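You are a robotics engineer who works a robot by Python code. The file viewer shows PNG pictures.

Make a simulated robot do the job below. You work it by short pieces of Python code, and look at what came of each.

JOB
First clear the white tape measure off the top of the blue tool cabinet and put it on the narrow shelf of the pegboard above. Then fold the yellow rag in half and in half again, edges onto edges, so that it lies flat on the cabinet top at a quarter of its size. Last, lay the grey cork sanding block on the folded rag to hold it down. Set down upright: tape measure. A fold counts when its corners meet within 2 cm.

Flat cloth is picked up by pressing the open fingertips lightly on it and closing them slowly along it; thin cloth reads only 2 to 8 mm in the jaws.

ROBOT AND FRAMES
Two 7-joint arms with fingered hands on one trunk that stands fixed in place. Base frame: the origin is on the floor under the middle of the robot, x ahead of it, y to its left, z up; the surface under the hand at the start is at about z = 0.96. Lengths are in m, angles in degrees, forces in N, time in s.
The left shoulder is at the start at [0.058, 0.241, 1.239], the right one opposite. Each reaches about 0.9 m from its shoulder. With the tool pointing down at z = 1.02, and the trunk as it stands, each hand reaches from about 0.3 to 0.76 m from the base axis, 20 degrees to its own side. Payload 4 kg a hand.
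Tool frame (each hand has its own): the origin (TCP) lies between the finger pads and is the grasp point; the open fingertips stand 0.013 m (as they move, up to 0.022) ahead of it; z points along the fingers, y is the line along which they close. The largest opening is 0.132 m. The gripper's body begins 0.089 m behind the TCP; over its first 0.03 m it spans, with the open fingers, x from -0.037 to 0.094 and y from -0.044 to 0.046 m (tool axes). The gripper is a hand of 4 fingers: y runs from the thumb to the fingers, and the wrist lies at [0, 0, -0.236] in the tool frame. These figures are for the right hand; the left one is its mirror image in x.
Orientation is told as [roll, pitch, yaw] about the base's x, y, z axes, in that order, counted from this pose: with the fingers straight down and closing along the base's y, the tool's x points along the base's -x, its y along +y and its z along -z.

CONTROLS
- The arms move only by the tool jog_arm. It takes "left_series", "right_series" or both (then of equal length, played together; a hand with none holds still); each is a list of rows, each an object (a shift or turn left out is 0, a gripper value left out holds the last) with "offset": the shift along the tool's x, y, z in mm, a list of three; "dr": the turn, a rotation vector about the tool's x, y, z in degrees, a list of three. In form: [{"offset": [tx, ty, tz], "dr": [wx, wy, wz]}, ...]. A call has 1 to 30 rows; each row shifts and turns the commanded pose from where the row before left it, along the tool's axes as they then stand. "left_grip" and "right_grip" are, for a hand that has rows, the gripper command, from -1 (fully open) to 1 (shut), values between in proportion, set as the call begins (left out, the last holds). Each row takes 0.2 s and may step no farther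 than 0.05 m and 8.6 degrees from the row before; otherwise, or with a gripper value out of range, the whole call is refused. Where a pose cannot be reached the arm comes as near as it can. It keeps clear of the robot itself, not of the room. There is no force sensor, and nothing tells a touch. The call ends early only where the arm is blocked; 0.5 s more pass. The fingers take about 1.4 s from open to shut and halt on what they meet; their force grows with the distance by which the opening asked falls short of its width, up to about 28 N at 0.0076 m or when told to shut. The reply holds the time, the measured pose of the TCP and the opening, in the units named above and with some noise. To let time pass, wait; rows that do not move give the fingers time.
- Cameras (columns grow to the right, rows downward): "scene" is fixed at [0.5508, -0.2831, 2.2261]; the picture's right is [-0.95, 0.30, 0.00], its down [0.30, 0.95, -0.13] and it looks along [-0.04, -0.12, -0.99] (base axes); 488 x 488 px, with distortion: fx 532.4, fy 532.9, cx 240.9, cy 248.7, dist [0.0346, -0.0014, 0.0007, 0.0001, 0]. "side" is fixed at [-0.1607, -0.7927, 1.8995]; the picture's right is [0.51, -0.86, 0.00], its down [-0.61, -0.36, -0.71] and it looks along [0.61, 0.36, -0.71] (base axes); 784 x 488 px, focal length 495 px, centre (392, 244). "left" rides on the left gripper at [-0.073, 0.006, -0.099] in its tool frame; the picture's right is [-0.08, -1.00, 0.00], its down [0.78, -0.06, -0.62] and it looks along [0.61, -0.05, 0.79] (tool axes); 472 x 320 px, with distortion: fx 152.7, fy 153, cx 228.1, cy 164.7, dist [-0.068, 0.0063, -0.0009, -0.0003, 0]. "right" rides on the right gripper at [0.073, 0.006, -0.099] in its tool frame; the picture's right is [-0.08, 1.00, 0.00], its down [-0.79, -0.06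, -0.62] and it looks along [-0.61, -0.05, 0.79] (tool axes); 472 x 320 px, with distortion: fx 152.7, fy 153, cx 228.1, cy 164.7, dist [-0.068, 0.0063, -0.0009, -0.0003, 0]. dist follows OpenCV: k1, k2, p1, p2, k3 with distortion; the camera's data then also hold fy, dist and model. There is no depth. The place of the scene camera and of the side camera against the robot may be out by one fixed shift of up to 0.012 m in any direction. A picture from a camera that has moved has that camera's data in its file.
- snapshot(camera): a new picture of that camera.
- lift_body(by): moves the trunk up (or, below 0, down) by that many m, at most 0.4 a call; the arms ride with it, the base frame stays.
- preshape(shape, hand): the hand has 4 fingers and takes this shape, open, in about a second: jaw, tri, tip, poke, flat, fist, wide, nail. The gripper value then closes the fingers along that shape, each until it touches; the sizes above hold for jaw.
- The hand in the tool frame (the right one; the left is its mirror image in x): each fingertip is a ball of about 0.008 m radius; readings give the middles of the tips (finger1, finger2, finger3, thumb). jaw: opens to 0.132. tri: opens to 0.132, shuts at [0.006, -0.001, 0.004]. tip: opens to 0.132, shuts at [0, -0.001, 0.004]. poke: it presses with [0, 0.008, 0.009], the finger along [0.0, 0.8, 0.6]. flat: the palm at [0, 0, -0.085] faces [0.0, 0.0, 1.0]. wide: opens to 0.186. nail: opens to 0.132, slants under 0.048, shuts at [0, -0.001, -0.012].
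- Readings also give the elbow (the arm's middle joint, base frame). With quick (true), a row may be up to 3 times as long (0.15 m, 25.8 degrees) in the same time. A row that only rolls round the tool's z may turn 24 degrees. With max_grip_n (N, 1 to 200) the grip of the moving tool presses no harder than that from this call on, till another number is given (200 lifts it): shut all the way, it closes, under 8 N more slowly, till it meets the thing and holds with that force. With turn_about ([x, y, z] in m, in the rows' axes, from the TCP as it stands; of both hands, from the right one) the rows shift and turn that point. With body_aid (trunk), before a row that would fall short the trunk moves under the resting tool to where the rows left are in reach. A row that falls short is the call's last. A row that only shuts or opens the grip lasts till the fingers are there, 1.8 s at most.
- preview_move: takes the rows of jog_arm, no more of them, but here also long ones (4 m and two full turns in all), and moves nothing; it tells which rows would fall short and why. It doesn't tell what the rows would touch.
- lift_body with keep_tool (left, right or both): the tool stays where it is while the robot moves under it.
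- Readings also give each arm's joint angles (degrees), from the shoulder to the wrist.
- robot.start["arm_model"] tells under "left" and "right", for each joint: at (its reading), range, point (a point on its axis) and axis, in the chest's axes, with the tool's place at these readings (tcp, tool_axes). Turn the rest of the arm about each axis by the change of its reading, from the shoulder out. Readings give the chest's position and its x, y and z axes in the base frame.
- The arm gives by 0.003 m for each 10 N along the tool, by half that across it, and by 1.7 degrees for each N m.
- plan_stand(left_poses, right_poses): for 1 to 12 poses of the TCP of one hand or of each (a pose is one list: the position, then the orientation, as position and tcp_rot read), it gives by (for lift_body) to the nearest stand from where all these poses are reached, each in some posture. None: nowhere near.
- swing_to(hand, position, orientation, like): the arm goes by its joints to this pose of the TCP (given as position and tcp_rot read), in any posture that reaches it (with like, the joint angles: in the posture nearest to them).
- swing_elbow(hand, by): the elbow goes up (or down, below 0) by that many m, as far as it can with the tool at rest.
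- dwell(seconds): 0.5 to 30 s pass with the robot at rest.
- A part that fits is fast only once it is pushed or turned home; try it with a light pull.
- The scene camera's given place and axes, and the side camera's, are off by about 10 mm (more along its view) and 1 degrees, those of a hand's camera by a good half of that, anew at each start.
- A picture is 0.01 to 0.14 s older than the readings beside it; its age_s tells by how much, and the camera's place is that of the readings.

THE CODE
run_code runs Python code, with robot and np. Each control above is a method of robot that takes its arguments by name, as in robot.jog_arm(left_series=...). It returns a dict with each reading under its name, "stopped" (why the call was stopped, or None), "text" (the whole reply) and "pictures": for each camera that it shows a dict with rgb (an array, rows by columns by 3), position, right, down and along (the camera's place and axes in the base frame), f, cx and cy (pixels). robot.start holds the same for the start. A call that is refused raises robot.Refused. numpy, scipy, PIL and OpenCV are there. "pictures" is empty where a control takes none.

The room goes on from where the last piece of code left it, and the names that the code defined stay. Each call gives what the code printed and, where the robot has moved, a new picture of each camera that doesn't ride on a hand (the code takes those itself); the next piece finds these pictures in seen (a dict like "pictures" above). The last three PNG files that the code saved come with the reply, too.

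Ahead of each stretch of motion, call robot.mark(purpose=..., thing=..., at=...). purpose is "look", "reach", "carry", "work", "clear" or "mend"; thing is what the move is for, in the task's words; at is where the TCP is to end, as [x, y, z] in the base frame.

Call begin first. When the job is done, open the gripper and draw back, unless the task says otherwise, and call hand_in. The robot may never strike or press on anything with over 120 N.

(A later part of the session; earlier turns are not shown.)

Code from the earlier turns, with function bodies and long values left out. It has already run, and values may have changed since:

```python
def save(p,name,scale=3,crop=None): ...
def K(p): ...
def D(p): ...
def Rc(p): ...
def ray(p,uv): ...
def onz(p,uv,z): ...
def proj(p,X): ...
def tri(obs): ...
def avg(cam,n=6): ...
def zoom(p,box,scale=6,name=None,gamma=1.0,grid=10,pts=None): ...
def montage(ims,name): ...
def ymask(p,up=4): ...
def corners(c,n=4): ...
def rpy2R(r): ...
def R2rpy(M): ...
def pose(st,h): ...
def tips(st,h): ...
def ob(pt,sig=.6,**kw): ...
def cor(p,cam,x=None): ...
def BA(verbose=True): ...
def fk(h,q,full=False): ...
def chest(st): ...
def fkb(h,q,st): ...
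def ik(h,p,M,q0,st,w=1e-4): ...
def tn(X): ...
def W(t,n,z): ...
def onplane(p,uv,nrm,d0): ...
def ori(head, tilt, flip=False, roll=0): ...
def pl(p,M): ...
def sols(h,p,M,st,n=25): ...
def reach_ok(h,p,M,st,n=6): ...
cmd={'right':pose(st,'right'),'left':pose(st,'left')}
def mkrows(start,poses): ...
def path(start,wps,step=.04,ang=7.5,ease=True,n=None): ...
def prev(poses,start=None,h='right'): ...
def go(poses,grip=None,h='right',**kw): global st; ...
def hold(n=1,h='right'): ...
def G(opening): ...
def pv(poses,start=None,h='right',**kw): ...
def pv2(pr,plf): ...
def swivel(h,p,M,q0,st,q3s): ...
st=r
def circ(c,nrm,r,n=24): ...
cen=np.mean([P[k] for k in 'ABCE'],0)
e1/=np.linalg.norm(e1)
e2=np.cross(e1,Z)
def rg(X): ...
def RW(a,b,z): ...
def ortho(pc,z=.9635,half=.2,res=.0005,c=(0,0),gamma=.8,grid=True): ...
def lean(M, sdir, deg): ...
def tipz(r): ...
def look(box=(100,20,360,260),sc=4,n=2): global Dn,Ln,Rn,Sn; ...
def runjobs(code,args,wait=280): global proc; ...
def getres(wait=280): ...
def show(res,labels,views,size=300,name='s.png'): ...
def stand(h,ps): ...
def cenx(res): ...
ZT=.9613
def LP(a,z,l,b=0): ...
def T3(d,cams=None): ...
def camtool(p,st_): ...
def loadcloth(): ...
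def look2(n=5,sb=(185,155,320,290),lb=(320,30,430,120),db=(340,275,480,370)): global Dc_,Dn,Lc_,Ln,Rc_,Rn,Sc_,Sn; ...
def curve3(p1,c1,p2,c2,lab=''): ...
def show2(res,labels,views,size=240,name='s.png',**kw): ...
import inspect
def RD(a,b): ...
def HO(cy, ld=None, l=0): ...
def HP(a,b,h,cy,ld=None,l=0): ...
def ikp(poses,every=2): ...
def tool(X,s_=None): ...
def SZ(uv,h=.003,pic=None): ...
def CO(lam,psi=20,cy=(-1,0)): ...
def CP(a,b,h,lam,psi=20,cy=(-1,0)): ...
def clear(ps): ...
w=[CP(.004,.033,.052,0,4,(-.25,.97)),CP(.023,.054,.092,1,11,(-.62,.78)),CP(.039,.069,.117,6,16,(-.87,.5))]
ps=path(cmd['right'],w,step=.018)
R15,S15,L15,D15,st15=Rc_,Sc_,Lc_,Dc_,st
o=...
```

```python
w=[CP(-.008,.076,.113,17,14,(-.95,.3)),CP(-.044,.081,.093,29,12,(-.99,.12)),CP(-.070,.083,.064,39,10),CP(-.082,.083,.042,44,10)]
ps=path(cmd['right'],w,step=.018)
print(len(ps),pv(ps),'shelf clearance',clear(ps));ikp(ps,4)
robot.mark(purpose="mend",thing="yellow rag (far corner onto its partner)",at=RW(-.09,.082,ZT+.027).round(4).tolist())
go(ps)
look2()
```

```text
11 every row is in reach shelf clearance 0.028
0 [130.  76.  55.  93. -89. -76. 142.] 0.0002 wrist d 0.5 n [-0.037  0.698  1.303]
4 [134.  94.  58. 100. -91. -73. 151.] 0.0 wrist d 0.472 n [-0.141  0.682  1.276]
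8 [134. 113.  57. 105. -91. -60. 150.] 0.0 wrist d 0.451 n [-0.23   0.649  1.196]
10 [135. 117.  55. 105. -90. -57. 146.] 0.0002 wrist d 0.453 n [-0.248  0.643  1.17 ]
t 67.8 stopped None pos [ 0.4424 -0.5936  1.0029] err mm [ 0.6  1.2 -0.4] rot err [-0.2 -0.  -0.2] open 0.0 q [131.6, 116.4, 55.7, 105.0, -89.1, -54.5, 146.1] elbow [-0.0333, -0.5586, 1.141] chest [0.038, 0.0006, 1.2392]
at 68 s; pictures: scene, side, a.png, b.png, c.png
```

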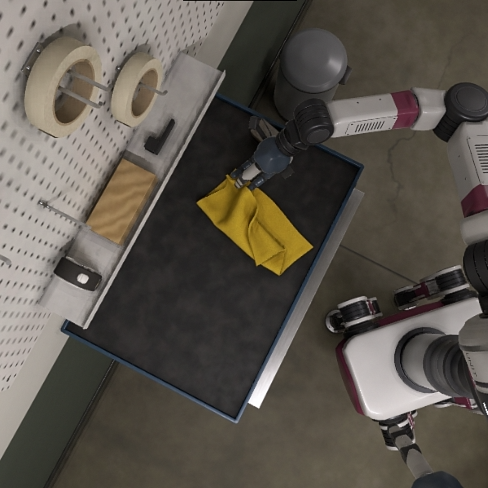

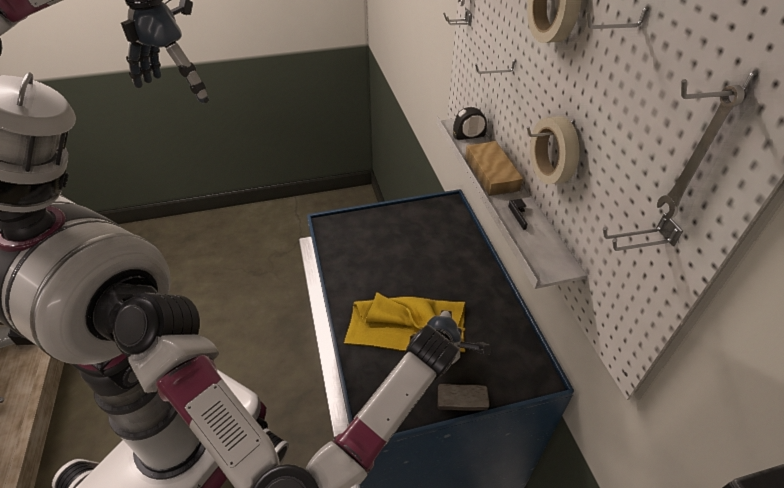

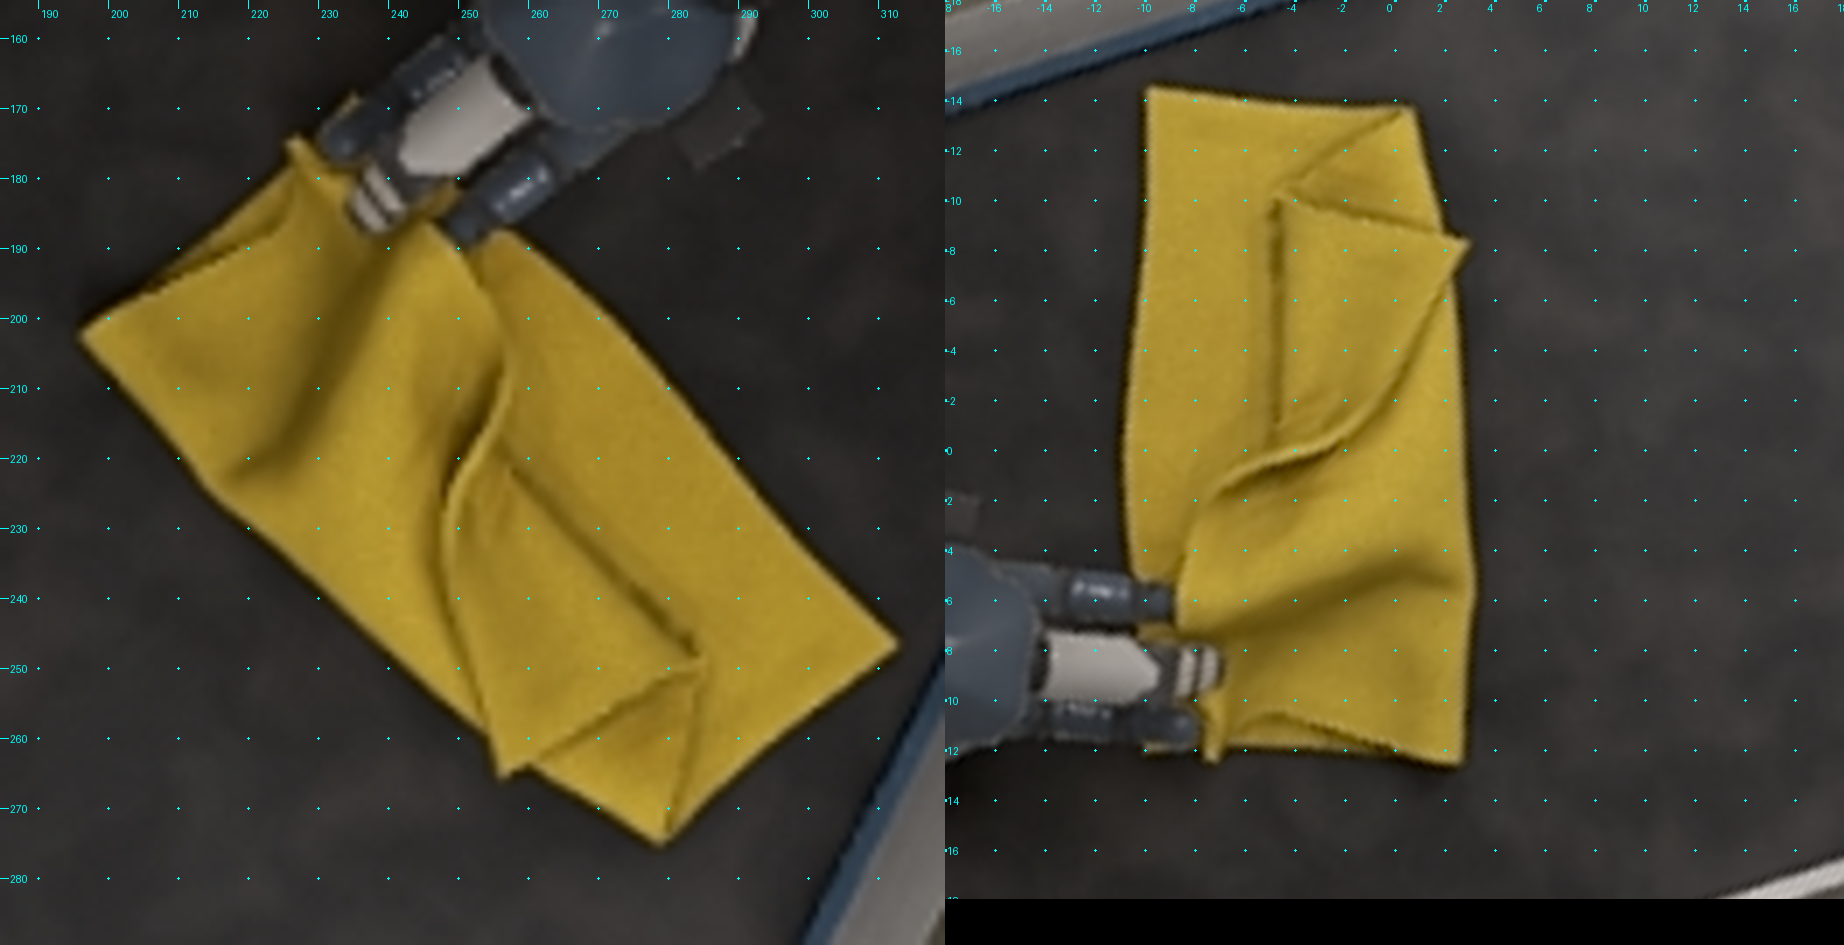

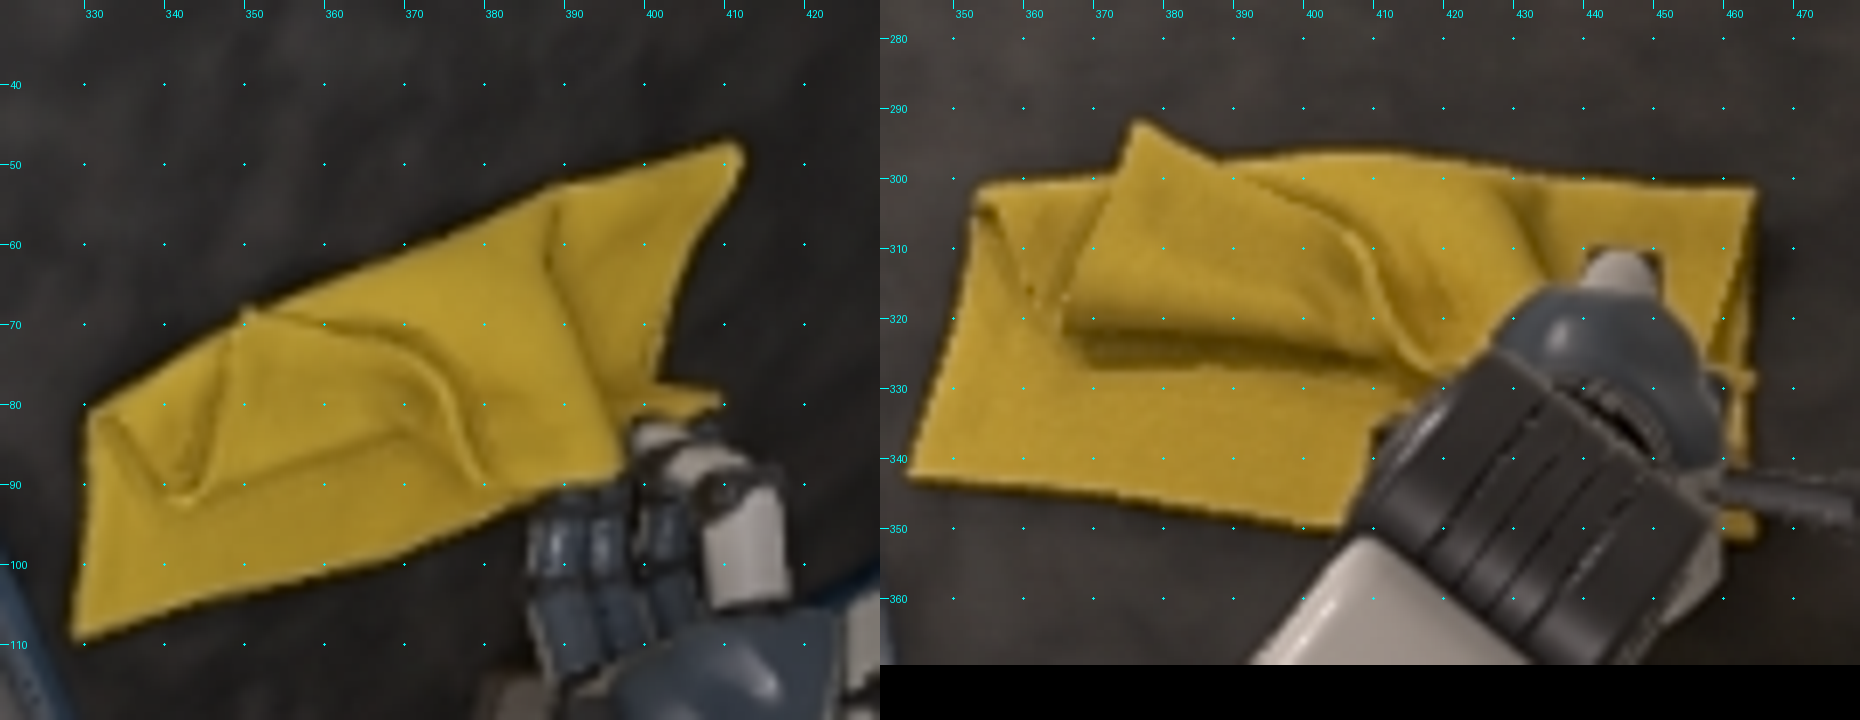

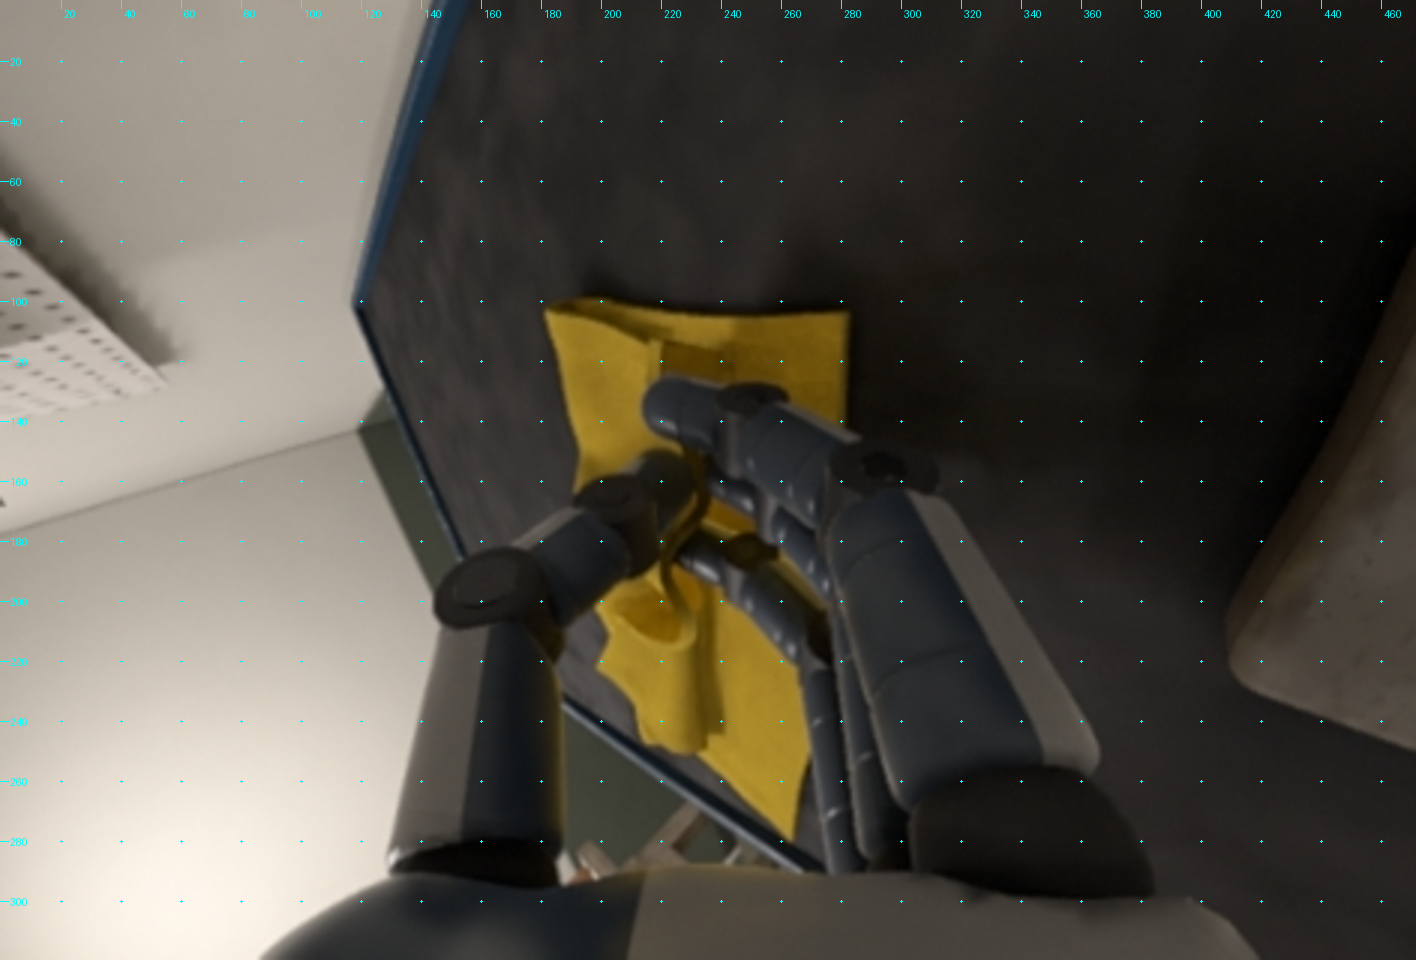

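```python
R16,S16,L16,D16,st16=Rc_,Sc_,Lc_,Dc_,st
cams4=(S16,L16,D16,R16)
o=T3(dict(C=[(226,174.5),(409.3,79.3),(464,328.5),(217.5,113.5)],B=[(256.3,265.2),(350.3,68),(376.5,292),(199,221.5)],F2=[(196.2,202.2),(411.5,48),(464.3,301.7),(181.5,102.5)],E=[(235,168.3),None,(464.5,351),(282.5,104)]),cams=cams4)
print('C in tool',tool(RW(*o['C'])).round(4))
eS=[(256.3,265),(253.5,257),(251,249),(249,241),(248.3,234),(249,226),(252,220),(255.5,214),(257,207),(255,199),(251,191)]
eD=[(376.5,292),(384,296),(391,299.5),(398,303),(404,306),(408,309.5),(410,315),(411.5,320),(414.5,325),(418,327.5)]
eL=[(350.3,68),(356,69),(362,70.5),(367,72),(371,74),(374.5,78),(376.5,83),(378.5,88),(381,91)]
curve3(S16,eS,D16,eD,'S/D');curve3(S16,eS,L16,eL,'S/L');print(np.array(tipz(st))-[0,0,ZT])
```

```text
C [-0.0675  0.1176  0.0389] [[0.2, 0.4], [0.2, 0.2], [-0.6, -0.4], [0.8, -2.6]]
B [ 0.0305 -0.0839  0.026 ] [[-0.0, 0.3], [0.3, 0.3], [-0.4, -0.0], [0.1, -0.7]]
F2 [0.0255 0.123  0.0158] [[0.4, 0.2], [0.1, 0.1], [-0.8, -0.5], [0.2, -2.3]]
E [-0.1018  0.1213  0.0024] [[0.4, -0.0], [-0.6, -0.2], [-0.1, -2.8]]
C in tool [ 0.0329 -0.0078  0.0174]
S/D
[[ 2.97000e-02 -8.31000e-02  2.68000e-02  1.00700e-01]
 [ 2.11000e-02 -6.51000e-02  2.48000e-02  8.01000e-02]
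 [ 1.20000e-02 -4.76000e-02  2.43000e-02  2.00000e-03]
 [ 2.20000e-03 -3.09000e-02  2.53000e-02  1.16000e-01]
 [-7.70000e-03 -1.83000e-02  2.92000e-02  6.31000e-02]
 [-2.15000e-02 -6.40000e-03  3.37000e-02  6.31000e-02]
 [-3.63000e-02 -1.20000e-03  3.47000e-02  5.84000e-02]
 [-5.18000e-02  3.00000e-03  3.67000e-02  3.66000e-02]
 [-6.62000e-02  1.26000e-02  3.57000e-02  4.37000e-02]
 [-7.47000e-02  2.84000e-02  4.41000e-02  4.70060e+00]
 [-7.90000e-02  4.67000e-02  5.60000e-02  1.34499e+01]]
S/L
[[ 0.0311 -0.0836  0.0397  0.0289]
 [ 0.0221 -0.0656  0.0342  0.0337]
 [ 0.0125 -0.0479  0.0282  0.02  ]
 [ 0.0026 -0.0312  0.0282  0.0351]
 [-0.0074 -0.0185  0.0312  0.0437]
 [-0.022  -0.006   0.0302  0.0546]
 [-0.0361 -0.0014  0.0362  0.0456]
 [-0.0509  0.0024  0.0421  0.0896]
 [-0.0655  0.0121  0.0397  0.0294]
 [-0.0793  0.0316  0.0198  0.0153]
 [-0.0908  0.0557 -0.004   1.1888]]
[[-0.0792  0.1056  0.0448]
 [-0.0822  0.0839  0.0305]
 [-0.0743  0.0601  0.0388]
 [-0.072   0.0827  0.044 ]]
at 68 s; pictures: none, as the robot has not moved
```

```python
w=[CP(-.094,.084,.028,47,24)]
ps=path(cmd['right'],w,step=.008,ang=4)
ikp(ps,2);print(pv(ps))
p,M=ps[-1]
for nm,X in dict(f1=(.0233,-.0035,.003),f2=(0,.0086,.0073),f3=(-.023,-.003,.003),dip2=(0,.018,-.014),dip3=(-.023,.008,-.017),pip2=(0,.042,-.043),pip3=(-.023,.036,-.045),mcp3=(-.025,.035,-.089),palm=(-.04,.046,-.1),cam=(.085,.02,-.1)).items(): print(nm,(rg(p+M@np.array(X))-[0,0,ZT]).round(4))
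```

```text
0 [131. 117.  56. 106. -90. -54. 147.] 0.0001 wrist d 0.448 n [-0.248  0.637  1.167]
2 [130. 121.  55. 110. -99. -48. 153.] 0.0 wrist d 0.427 n [-0.244  0.614  1.154]
4 [ 130.  124.   54.  114. -109.  -44.  160.] 0.0 wrist d 0.41 n [-0.24   0.593  1.139]
5 [ 130.  124.   53.  115. -112.  -44.  161.] 0.0 wrist d 0.407 n [-0.239  0.589  1.136]
every row is in reach
f1 [-0.0965  0.1065  0.0352]
f2 [-0.095   0.087   0.0172]
f3 [-0.0831  0.0642  0.0219]
dip2 [-0.1156  0.0783  0.0236]
dip3 [-0.104   0.0561  0.0264]
pip2 [-0.1514  0.0665  0.0241]
pip3 [-0.1418  0.0447  0.0233]
mcp3 [-0.1699  0.025   0.0509]
palm [-0.1803  0.0068  0.0456]
cam [-0.1997  0.121   0.0993]
at 68 s; pictures: scene, side
```

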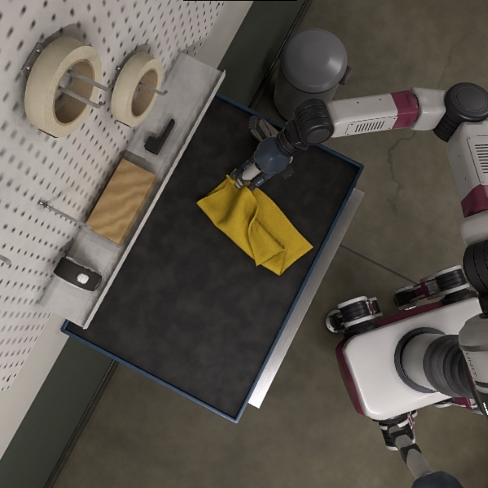

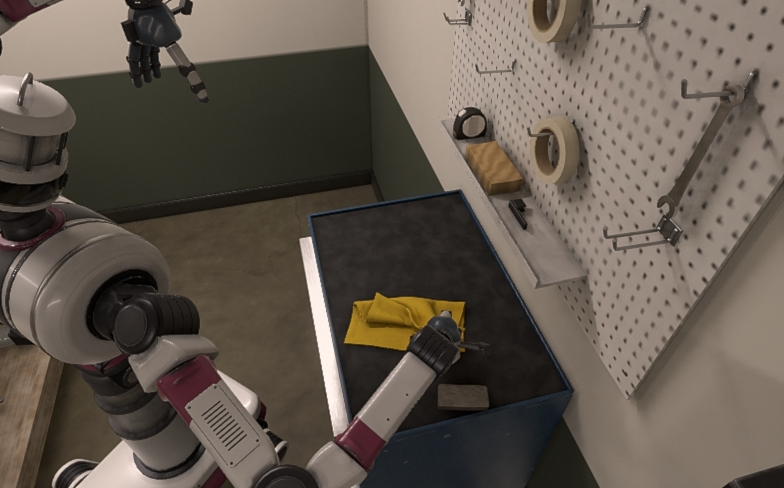

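```python
ps=path(cmd['right'],[CP(-.094,.084,.0265,47,22)],step=.009,ang=4.5)
robot.mark(purpose="mend",thing="yellow rag (far corner onto its partner)",at=ps[-1][0].round(4).tolist())
go(ps);look2()
```

```text
t 69.3 stopped None pos [ 0.4319 -0.6     0.9879] err mm [0.4 1.1 0.1] rot err [-0.   0.1  0.1] open 0.0 q [129.5, 123.5, 53.7, 113.6, -107.4, -44.2, 158.1] elbow [-0.0665, -0.5422, 1.1231] chest [0.038, 0.0007, 1.2392]
at 69 s; pictures: scene, side, a.png, b.png, c.png
```

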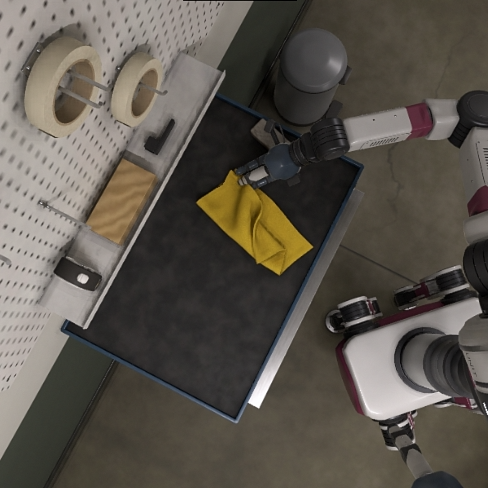

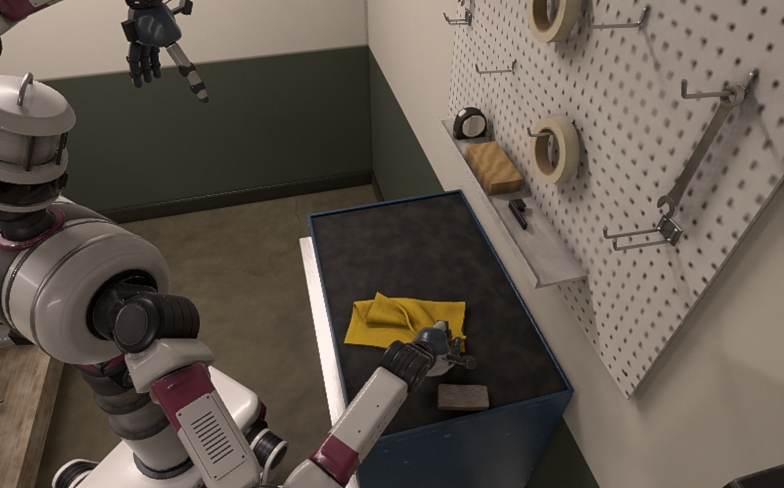

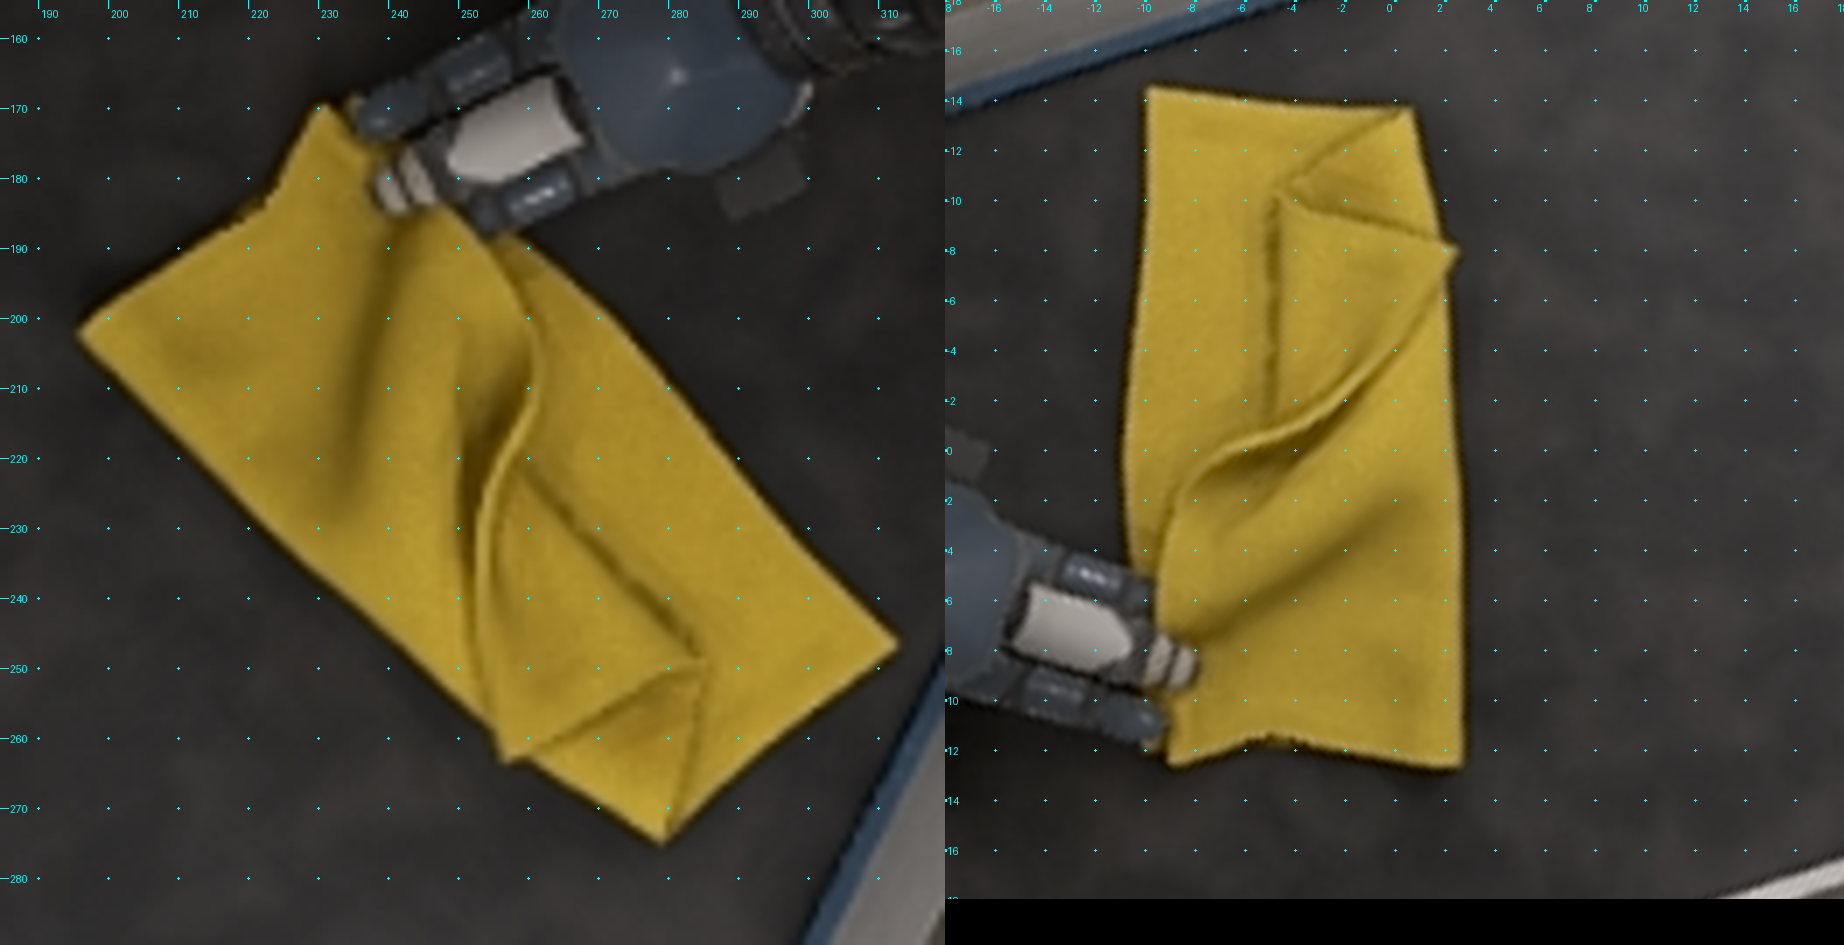

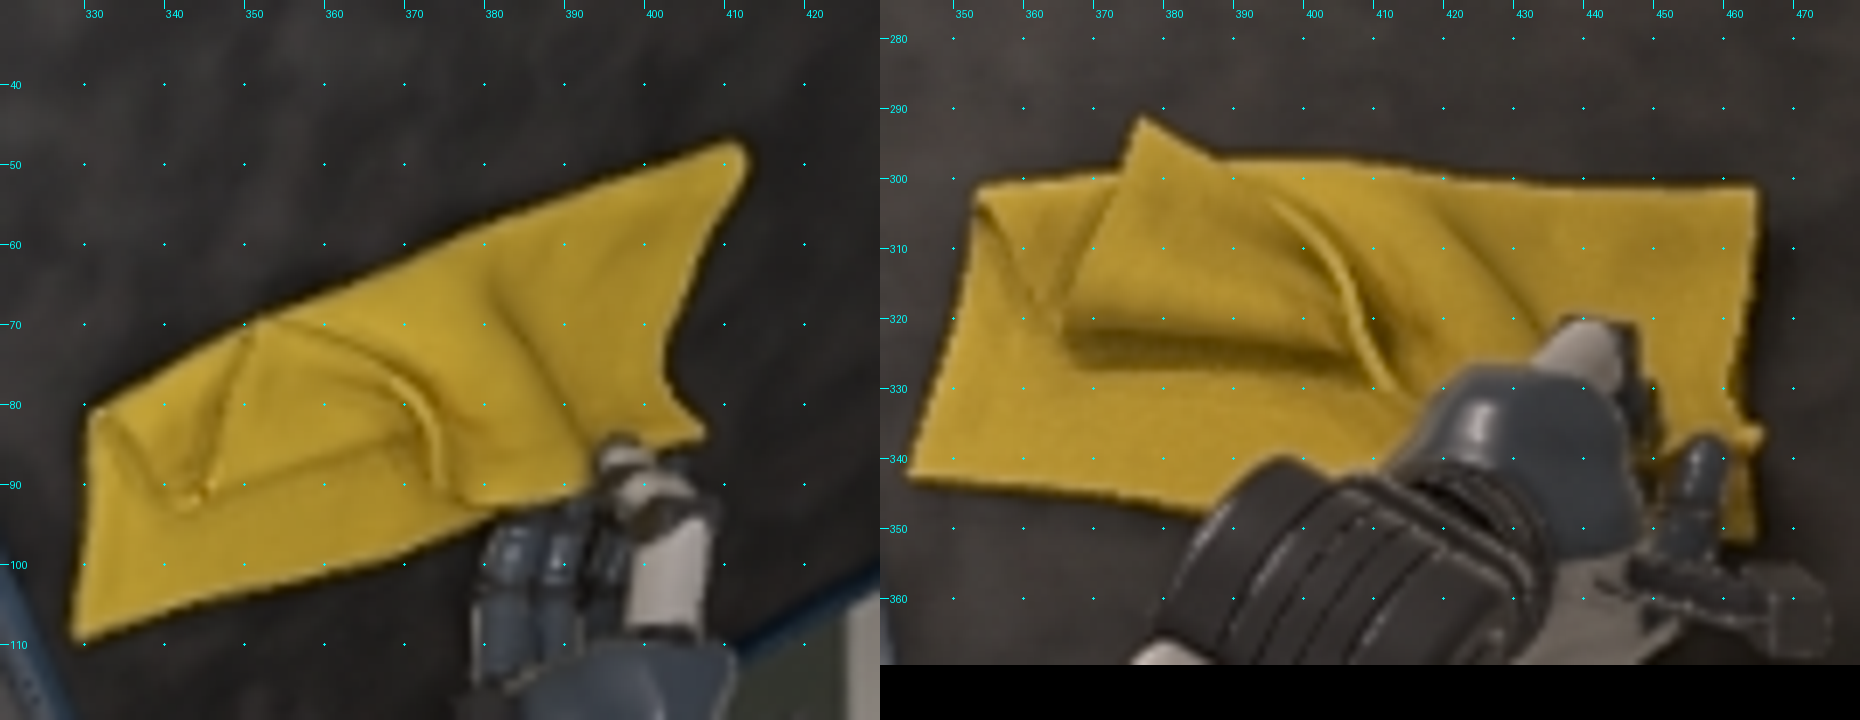

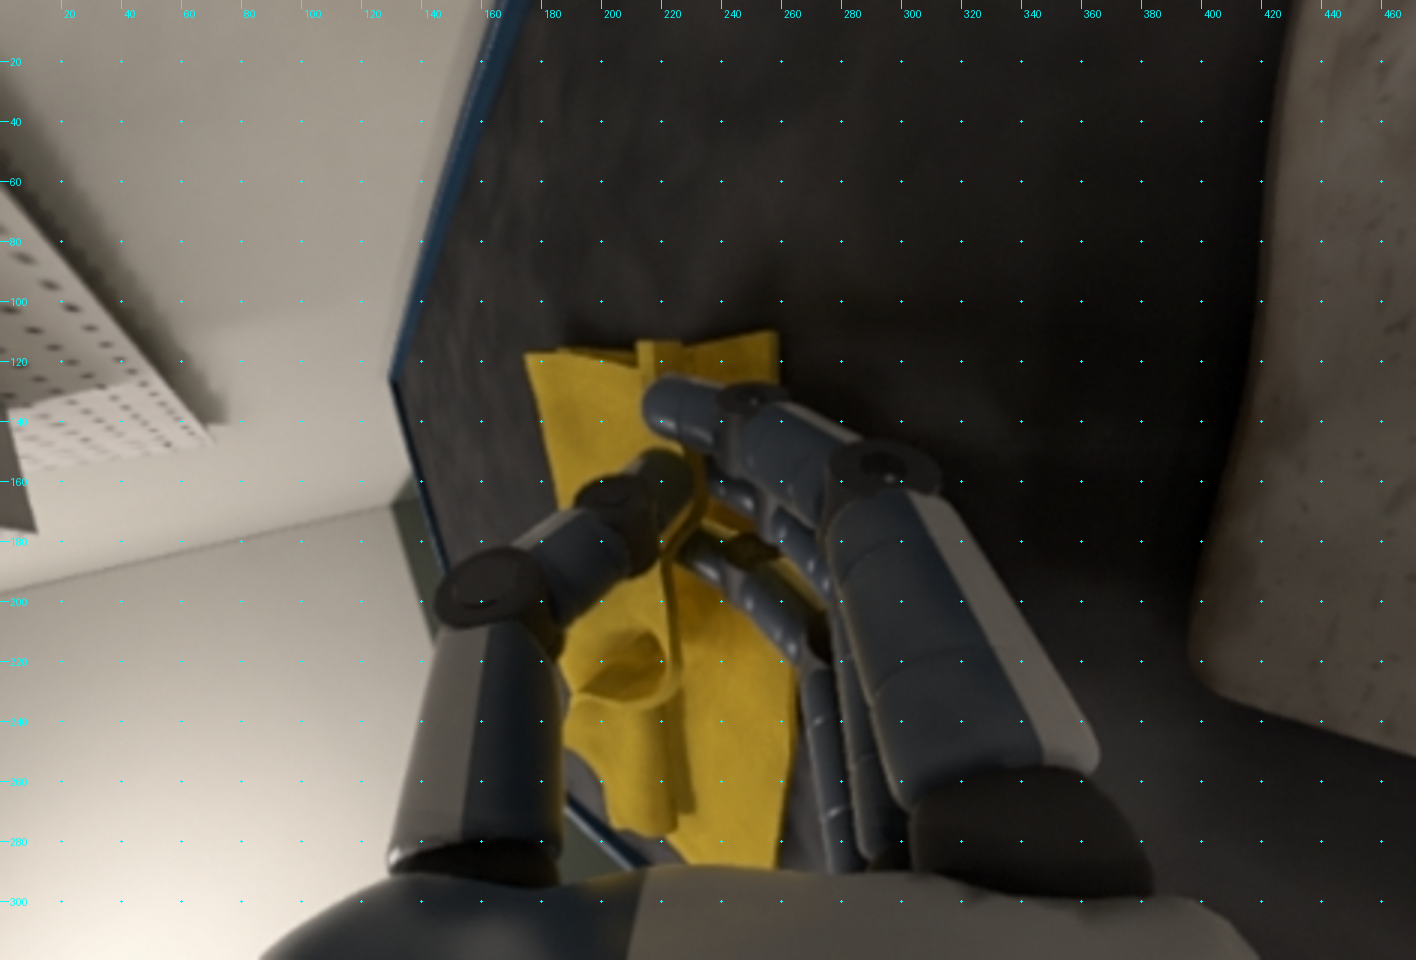

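```python
robot.mark(purpose="clear",thing="yellow rag (far corner)",at=RW(-.12,.06,ZT+.085).round(4).tolist())
p0=cmd['right']
r1=[CP(-.094,.084,.0275,47,22),CP(-.096,.084,.029,47,22),CP(-.101,.084,.030,47,22)]
r2=path(r1[-1],[CP(-.116,.083,.033,46,21),CP(-.128,.078,.05,40,17,(-.98,.2)),CP(-.115,.055,.09,22,8,(-.75,.66))],step=.014,ease=True)
print(len(r1+r2),pv(r1+r2))
go(r1+r2,grip=G(.016),max_grip_n=200);look2()
```

```text
14 every row is in reach
t 73.2 stopped None pos [ 0.4002 -0.5842  1.0532] err mm [0.4 0.3 1.9] rot err [-0.3  0.1  0.1] open 0.017 q [123.8, 101.1, 69.6, 93.5, -76.7, -87.4, 108.2] elbow [0.0294, -0.5838, 1.208] chest [0.038, 0.0008, 1.2389]
at 73 s; pictures: scene, side, a.png, b.png, c.png
```

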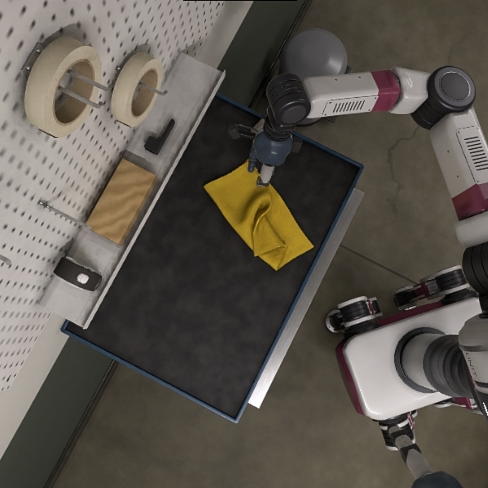

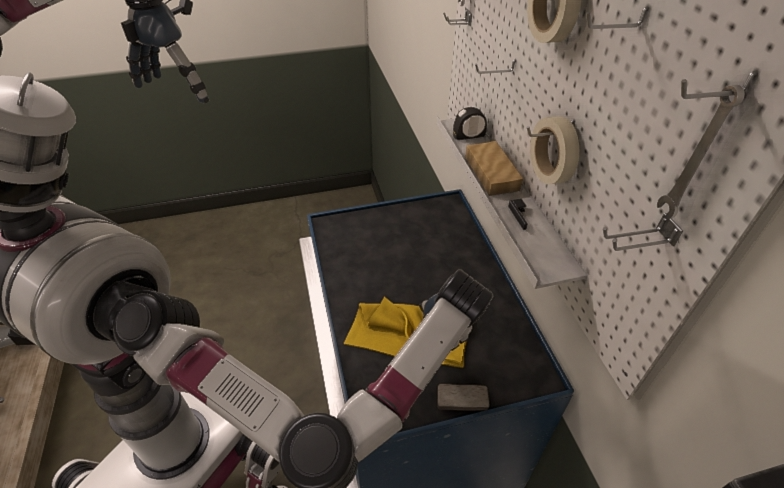

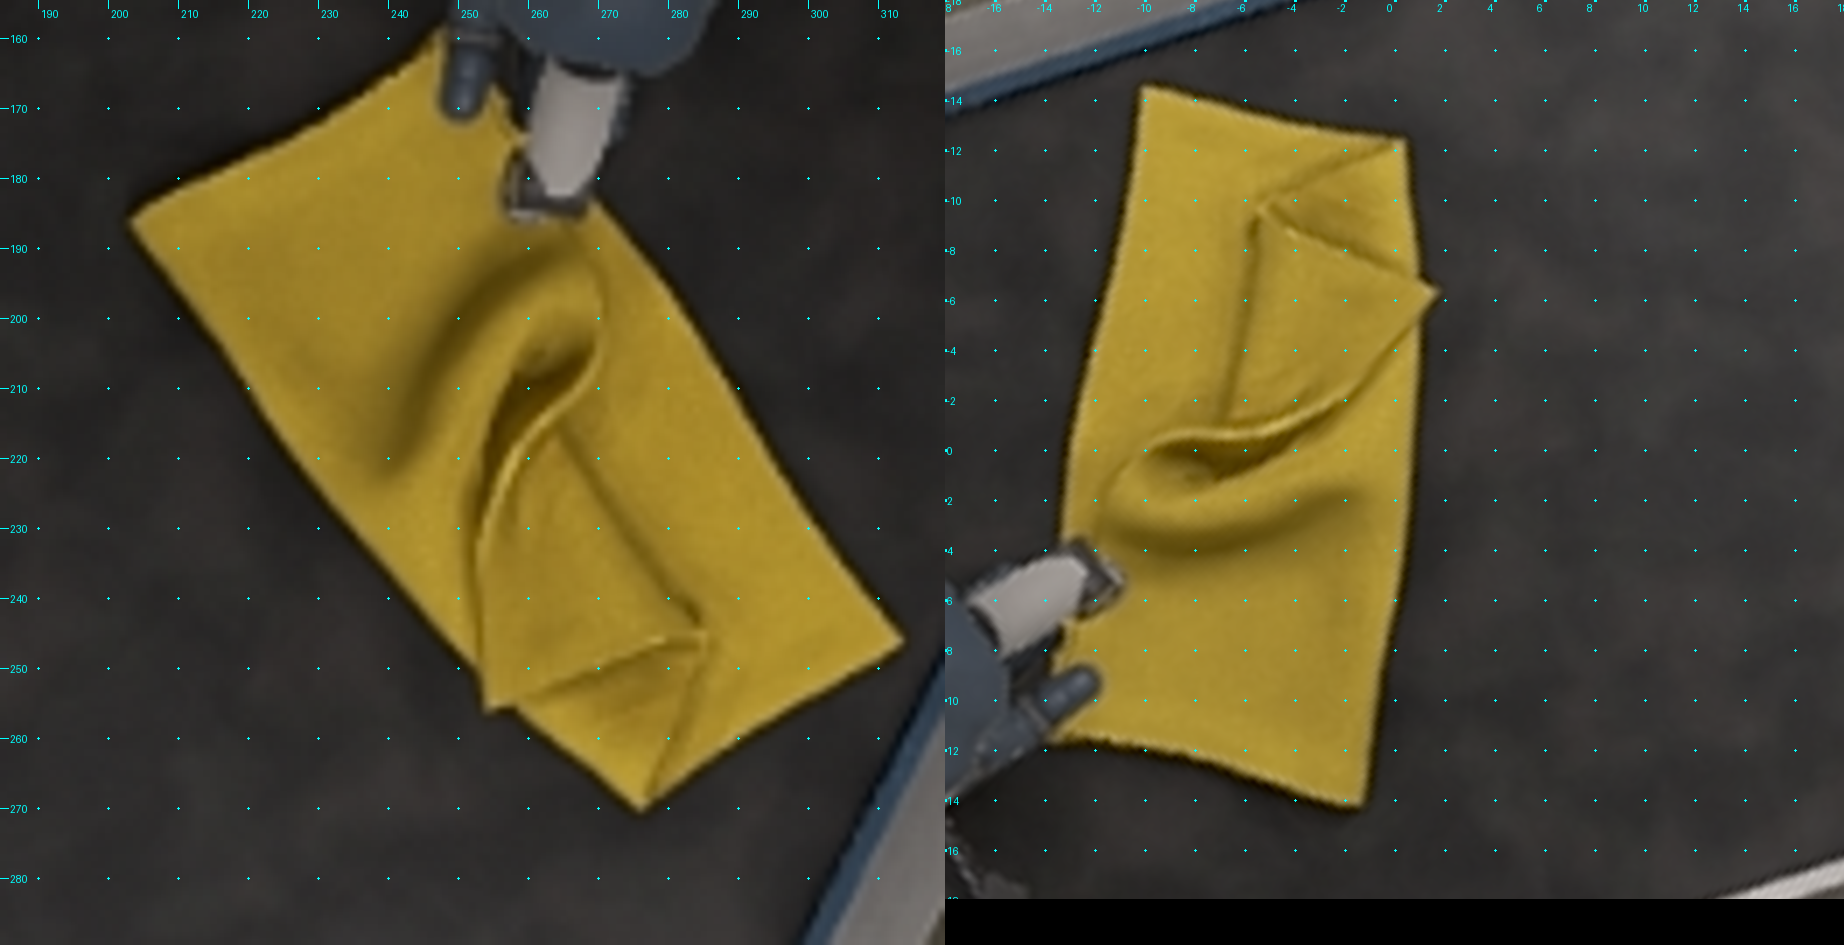

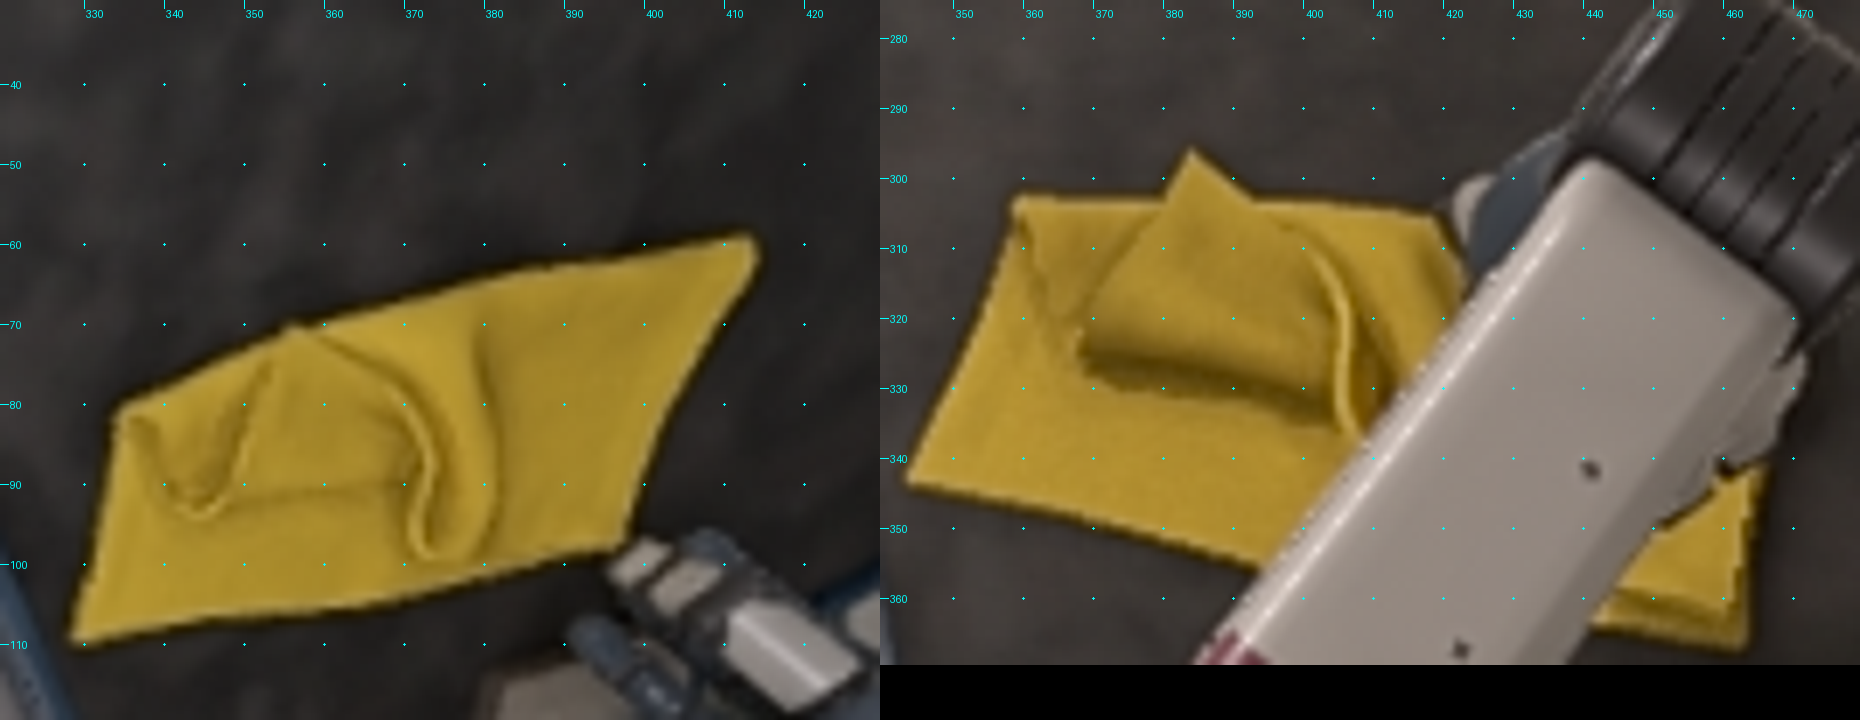

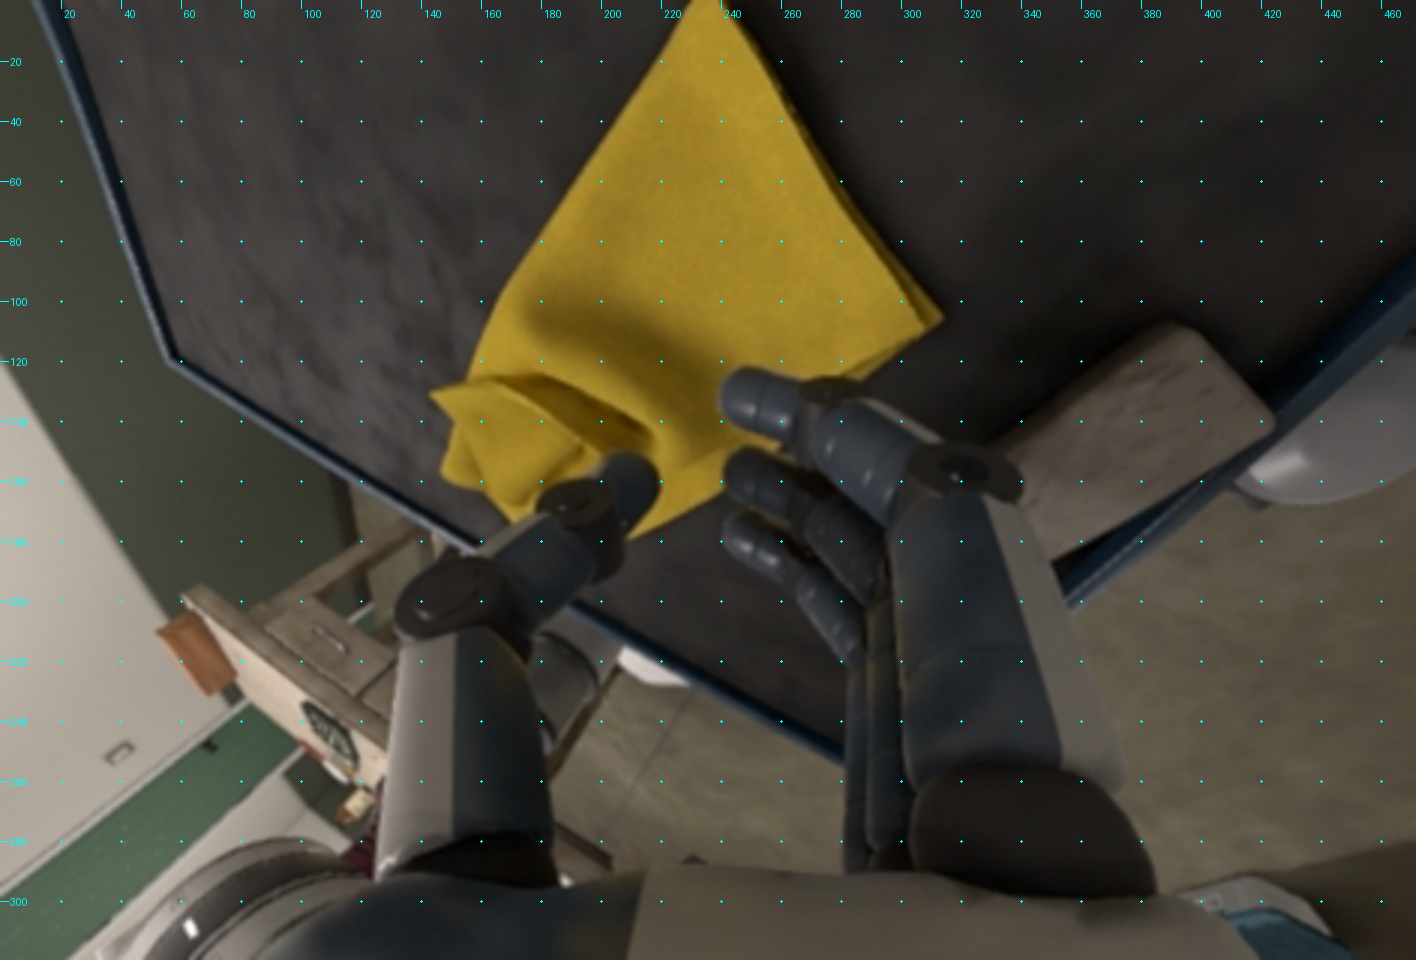

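```python
R17,S17,L17,D17,st17=Rc_,Sc_,Lc_,Dc_,st
cams4=(S17,L17,D17,R17)
o=T3(dict(B=[(253.8,256),(355.5,70.2),(384,296),(143,131)],F2=[(203,186),(413.8,59.3),None,None],E=[None,(397,97.5),(463.3,366.5),(313.5,105.5)],C=[None,None,(461,361.5),(307.5,107)],A=[(313.3,246),(328.5,110.3),(343.5,343),None],F1=[(276,270),(333.5,80.8),(358.5,303),None]),cams=cams4)
Xs={k:RW(*v) for k,v in o.items()}
d=Xs['E']-Xs['A'];print('AE',np.linalg.norm(d),np.degrees(np.arctan2(d[1],d[0])))
old_frame=(cen.copy(),e1.copy(),e2.copy())
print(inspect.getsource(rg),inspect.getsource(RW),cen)
```

```text
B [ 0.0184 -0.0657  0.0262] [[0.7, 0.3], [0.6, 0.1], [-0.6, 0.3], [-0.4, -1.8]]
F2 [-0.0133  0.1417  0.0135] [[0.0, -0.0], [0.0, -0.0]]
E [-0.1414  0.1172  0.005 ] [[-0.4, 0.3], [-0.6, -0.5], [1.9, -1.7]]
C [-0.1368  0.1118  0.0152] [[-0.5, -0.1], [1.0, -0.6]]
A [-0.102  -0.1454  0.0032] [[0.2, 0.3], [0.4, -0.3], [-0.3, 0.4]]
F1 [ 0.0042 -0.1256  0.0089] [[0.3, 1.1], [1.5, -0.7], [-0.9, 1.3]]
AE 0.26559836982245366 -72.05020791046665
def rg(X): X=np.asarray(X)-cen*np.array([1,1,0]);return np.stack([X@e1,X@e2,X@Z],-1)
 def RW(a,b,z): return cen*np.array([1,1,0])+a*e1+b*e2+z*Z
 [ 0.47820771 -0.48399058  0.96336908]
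at 73 s; pictures: none, as the robot has not moved
```

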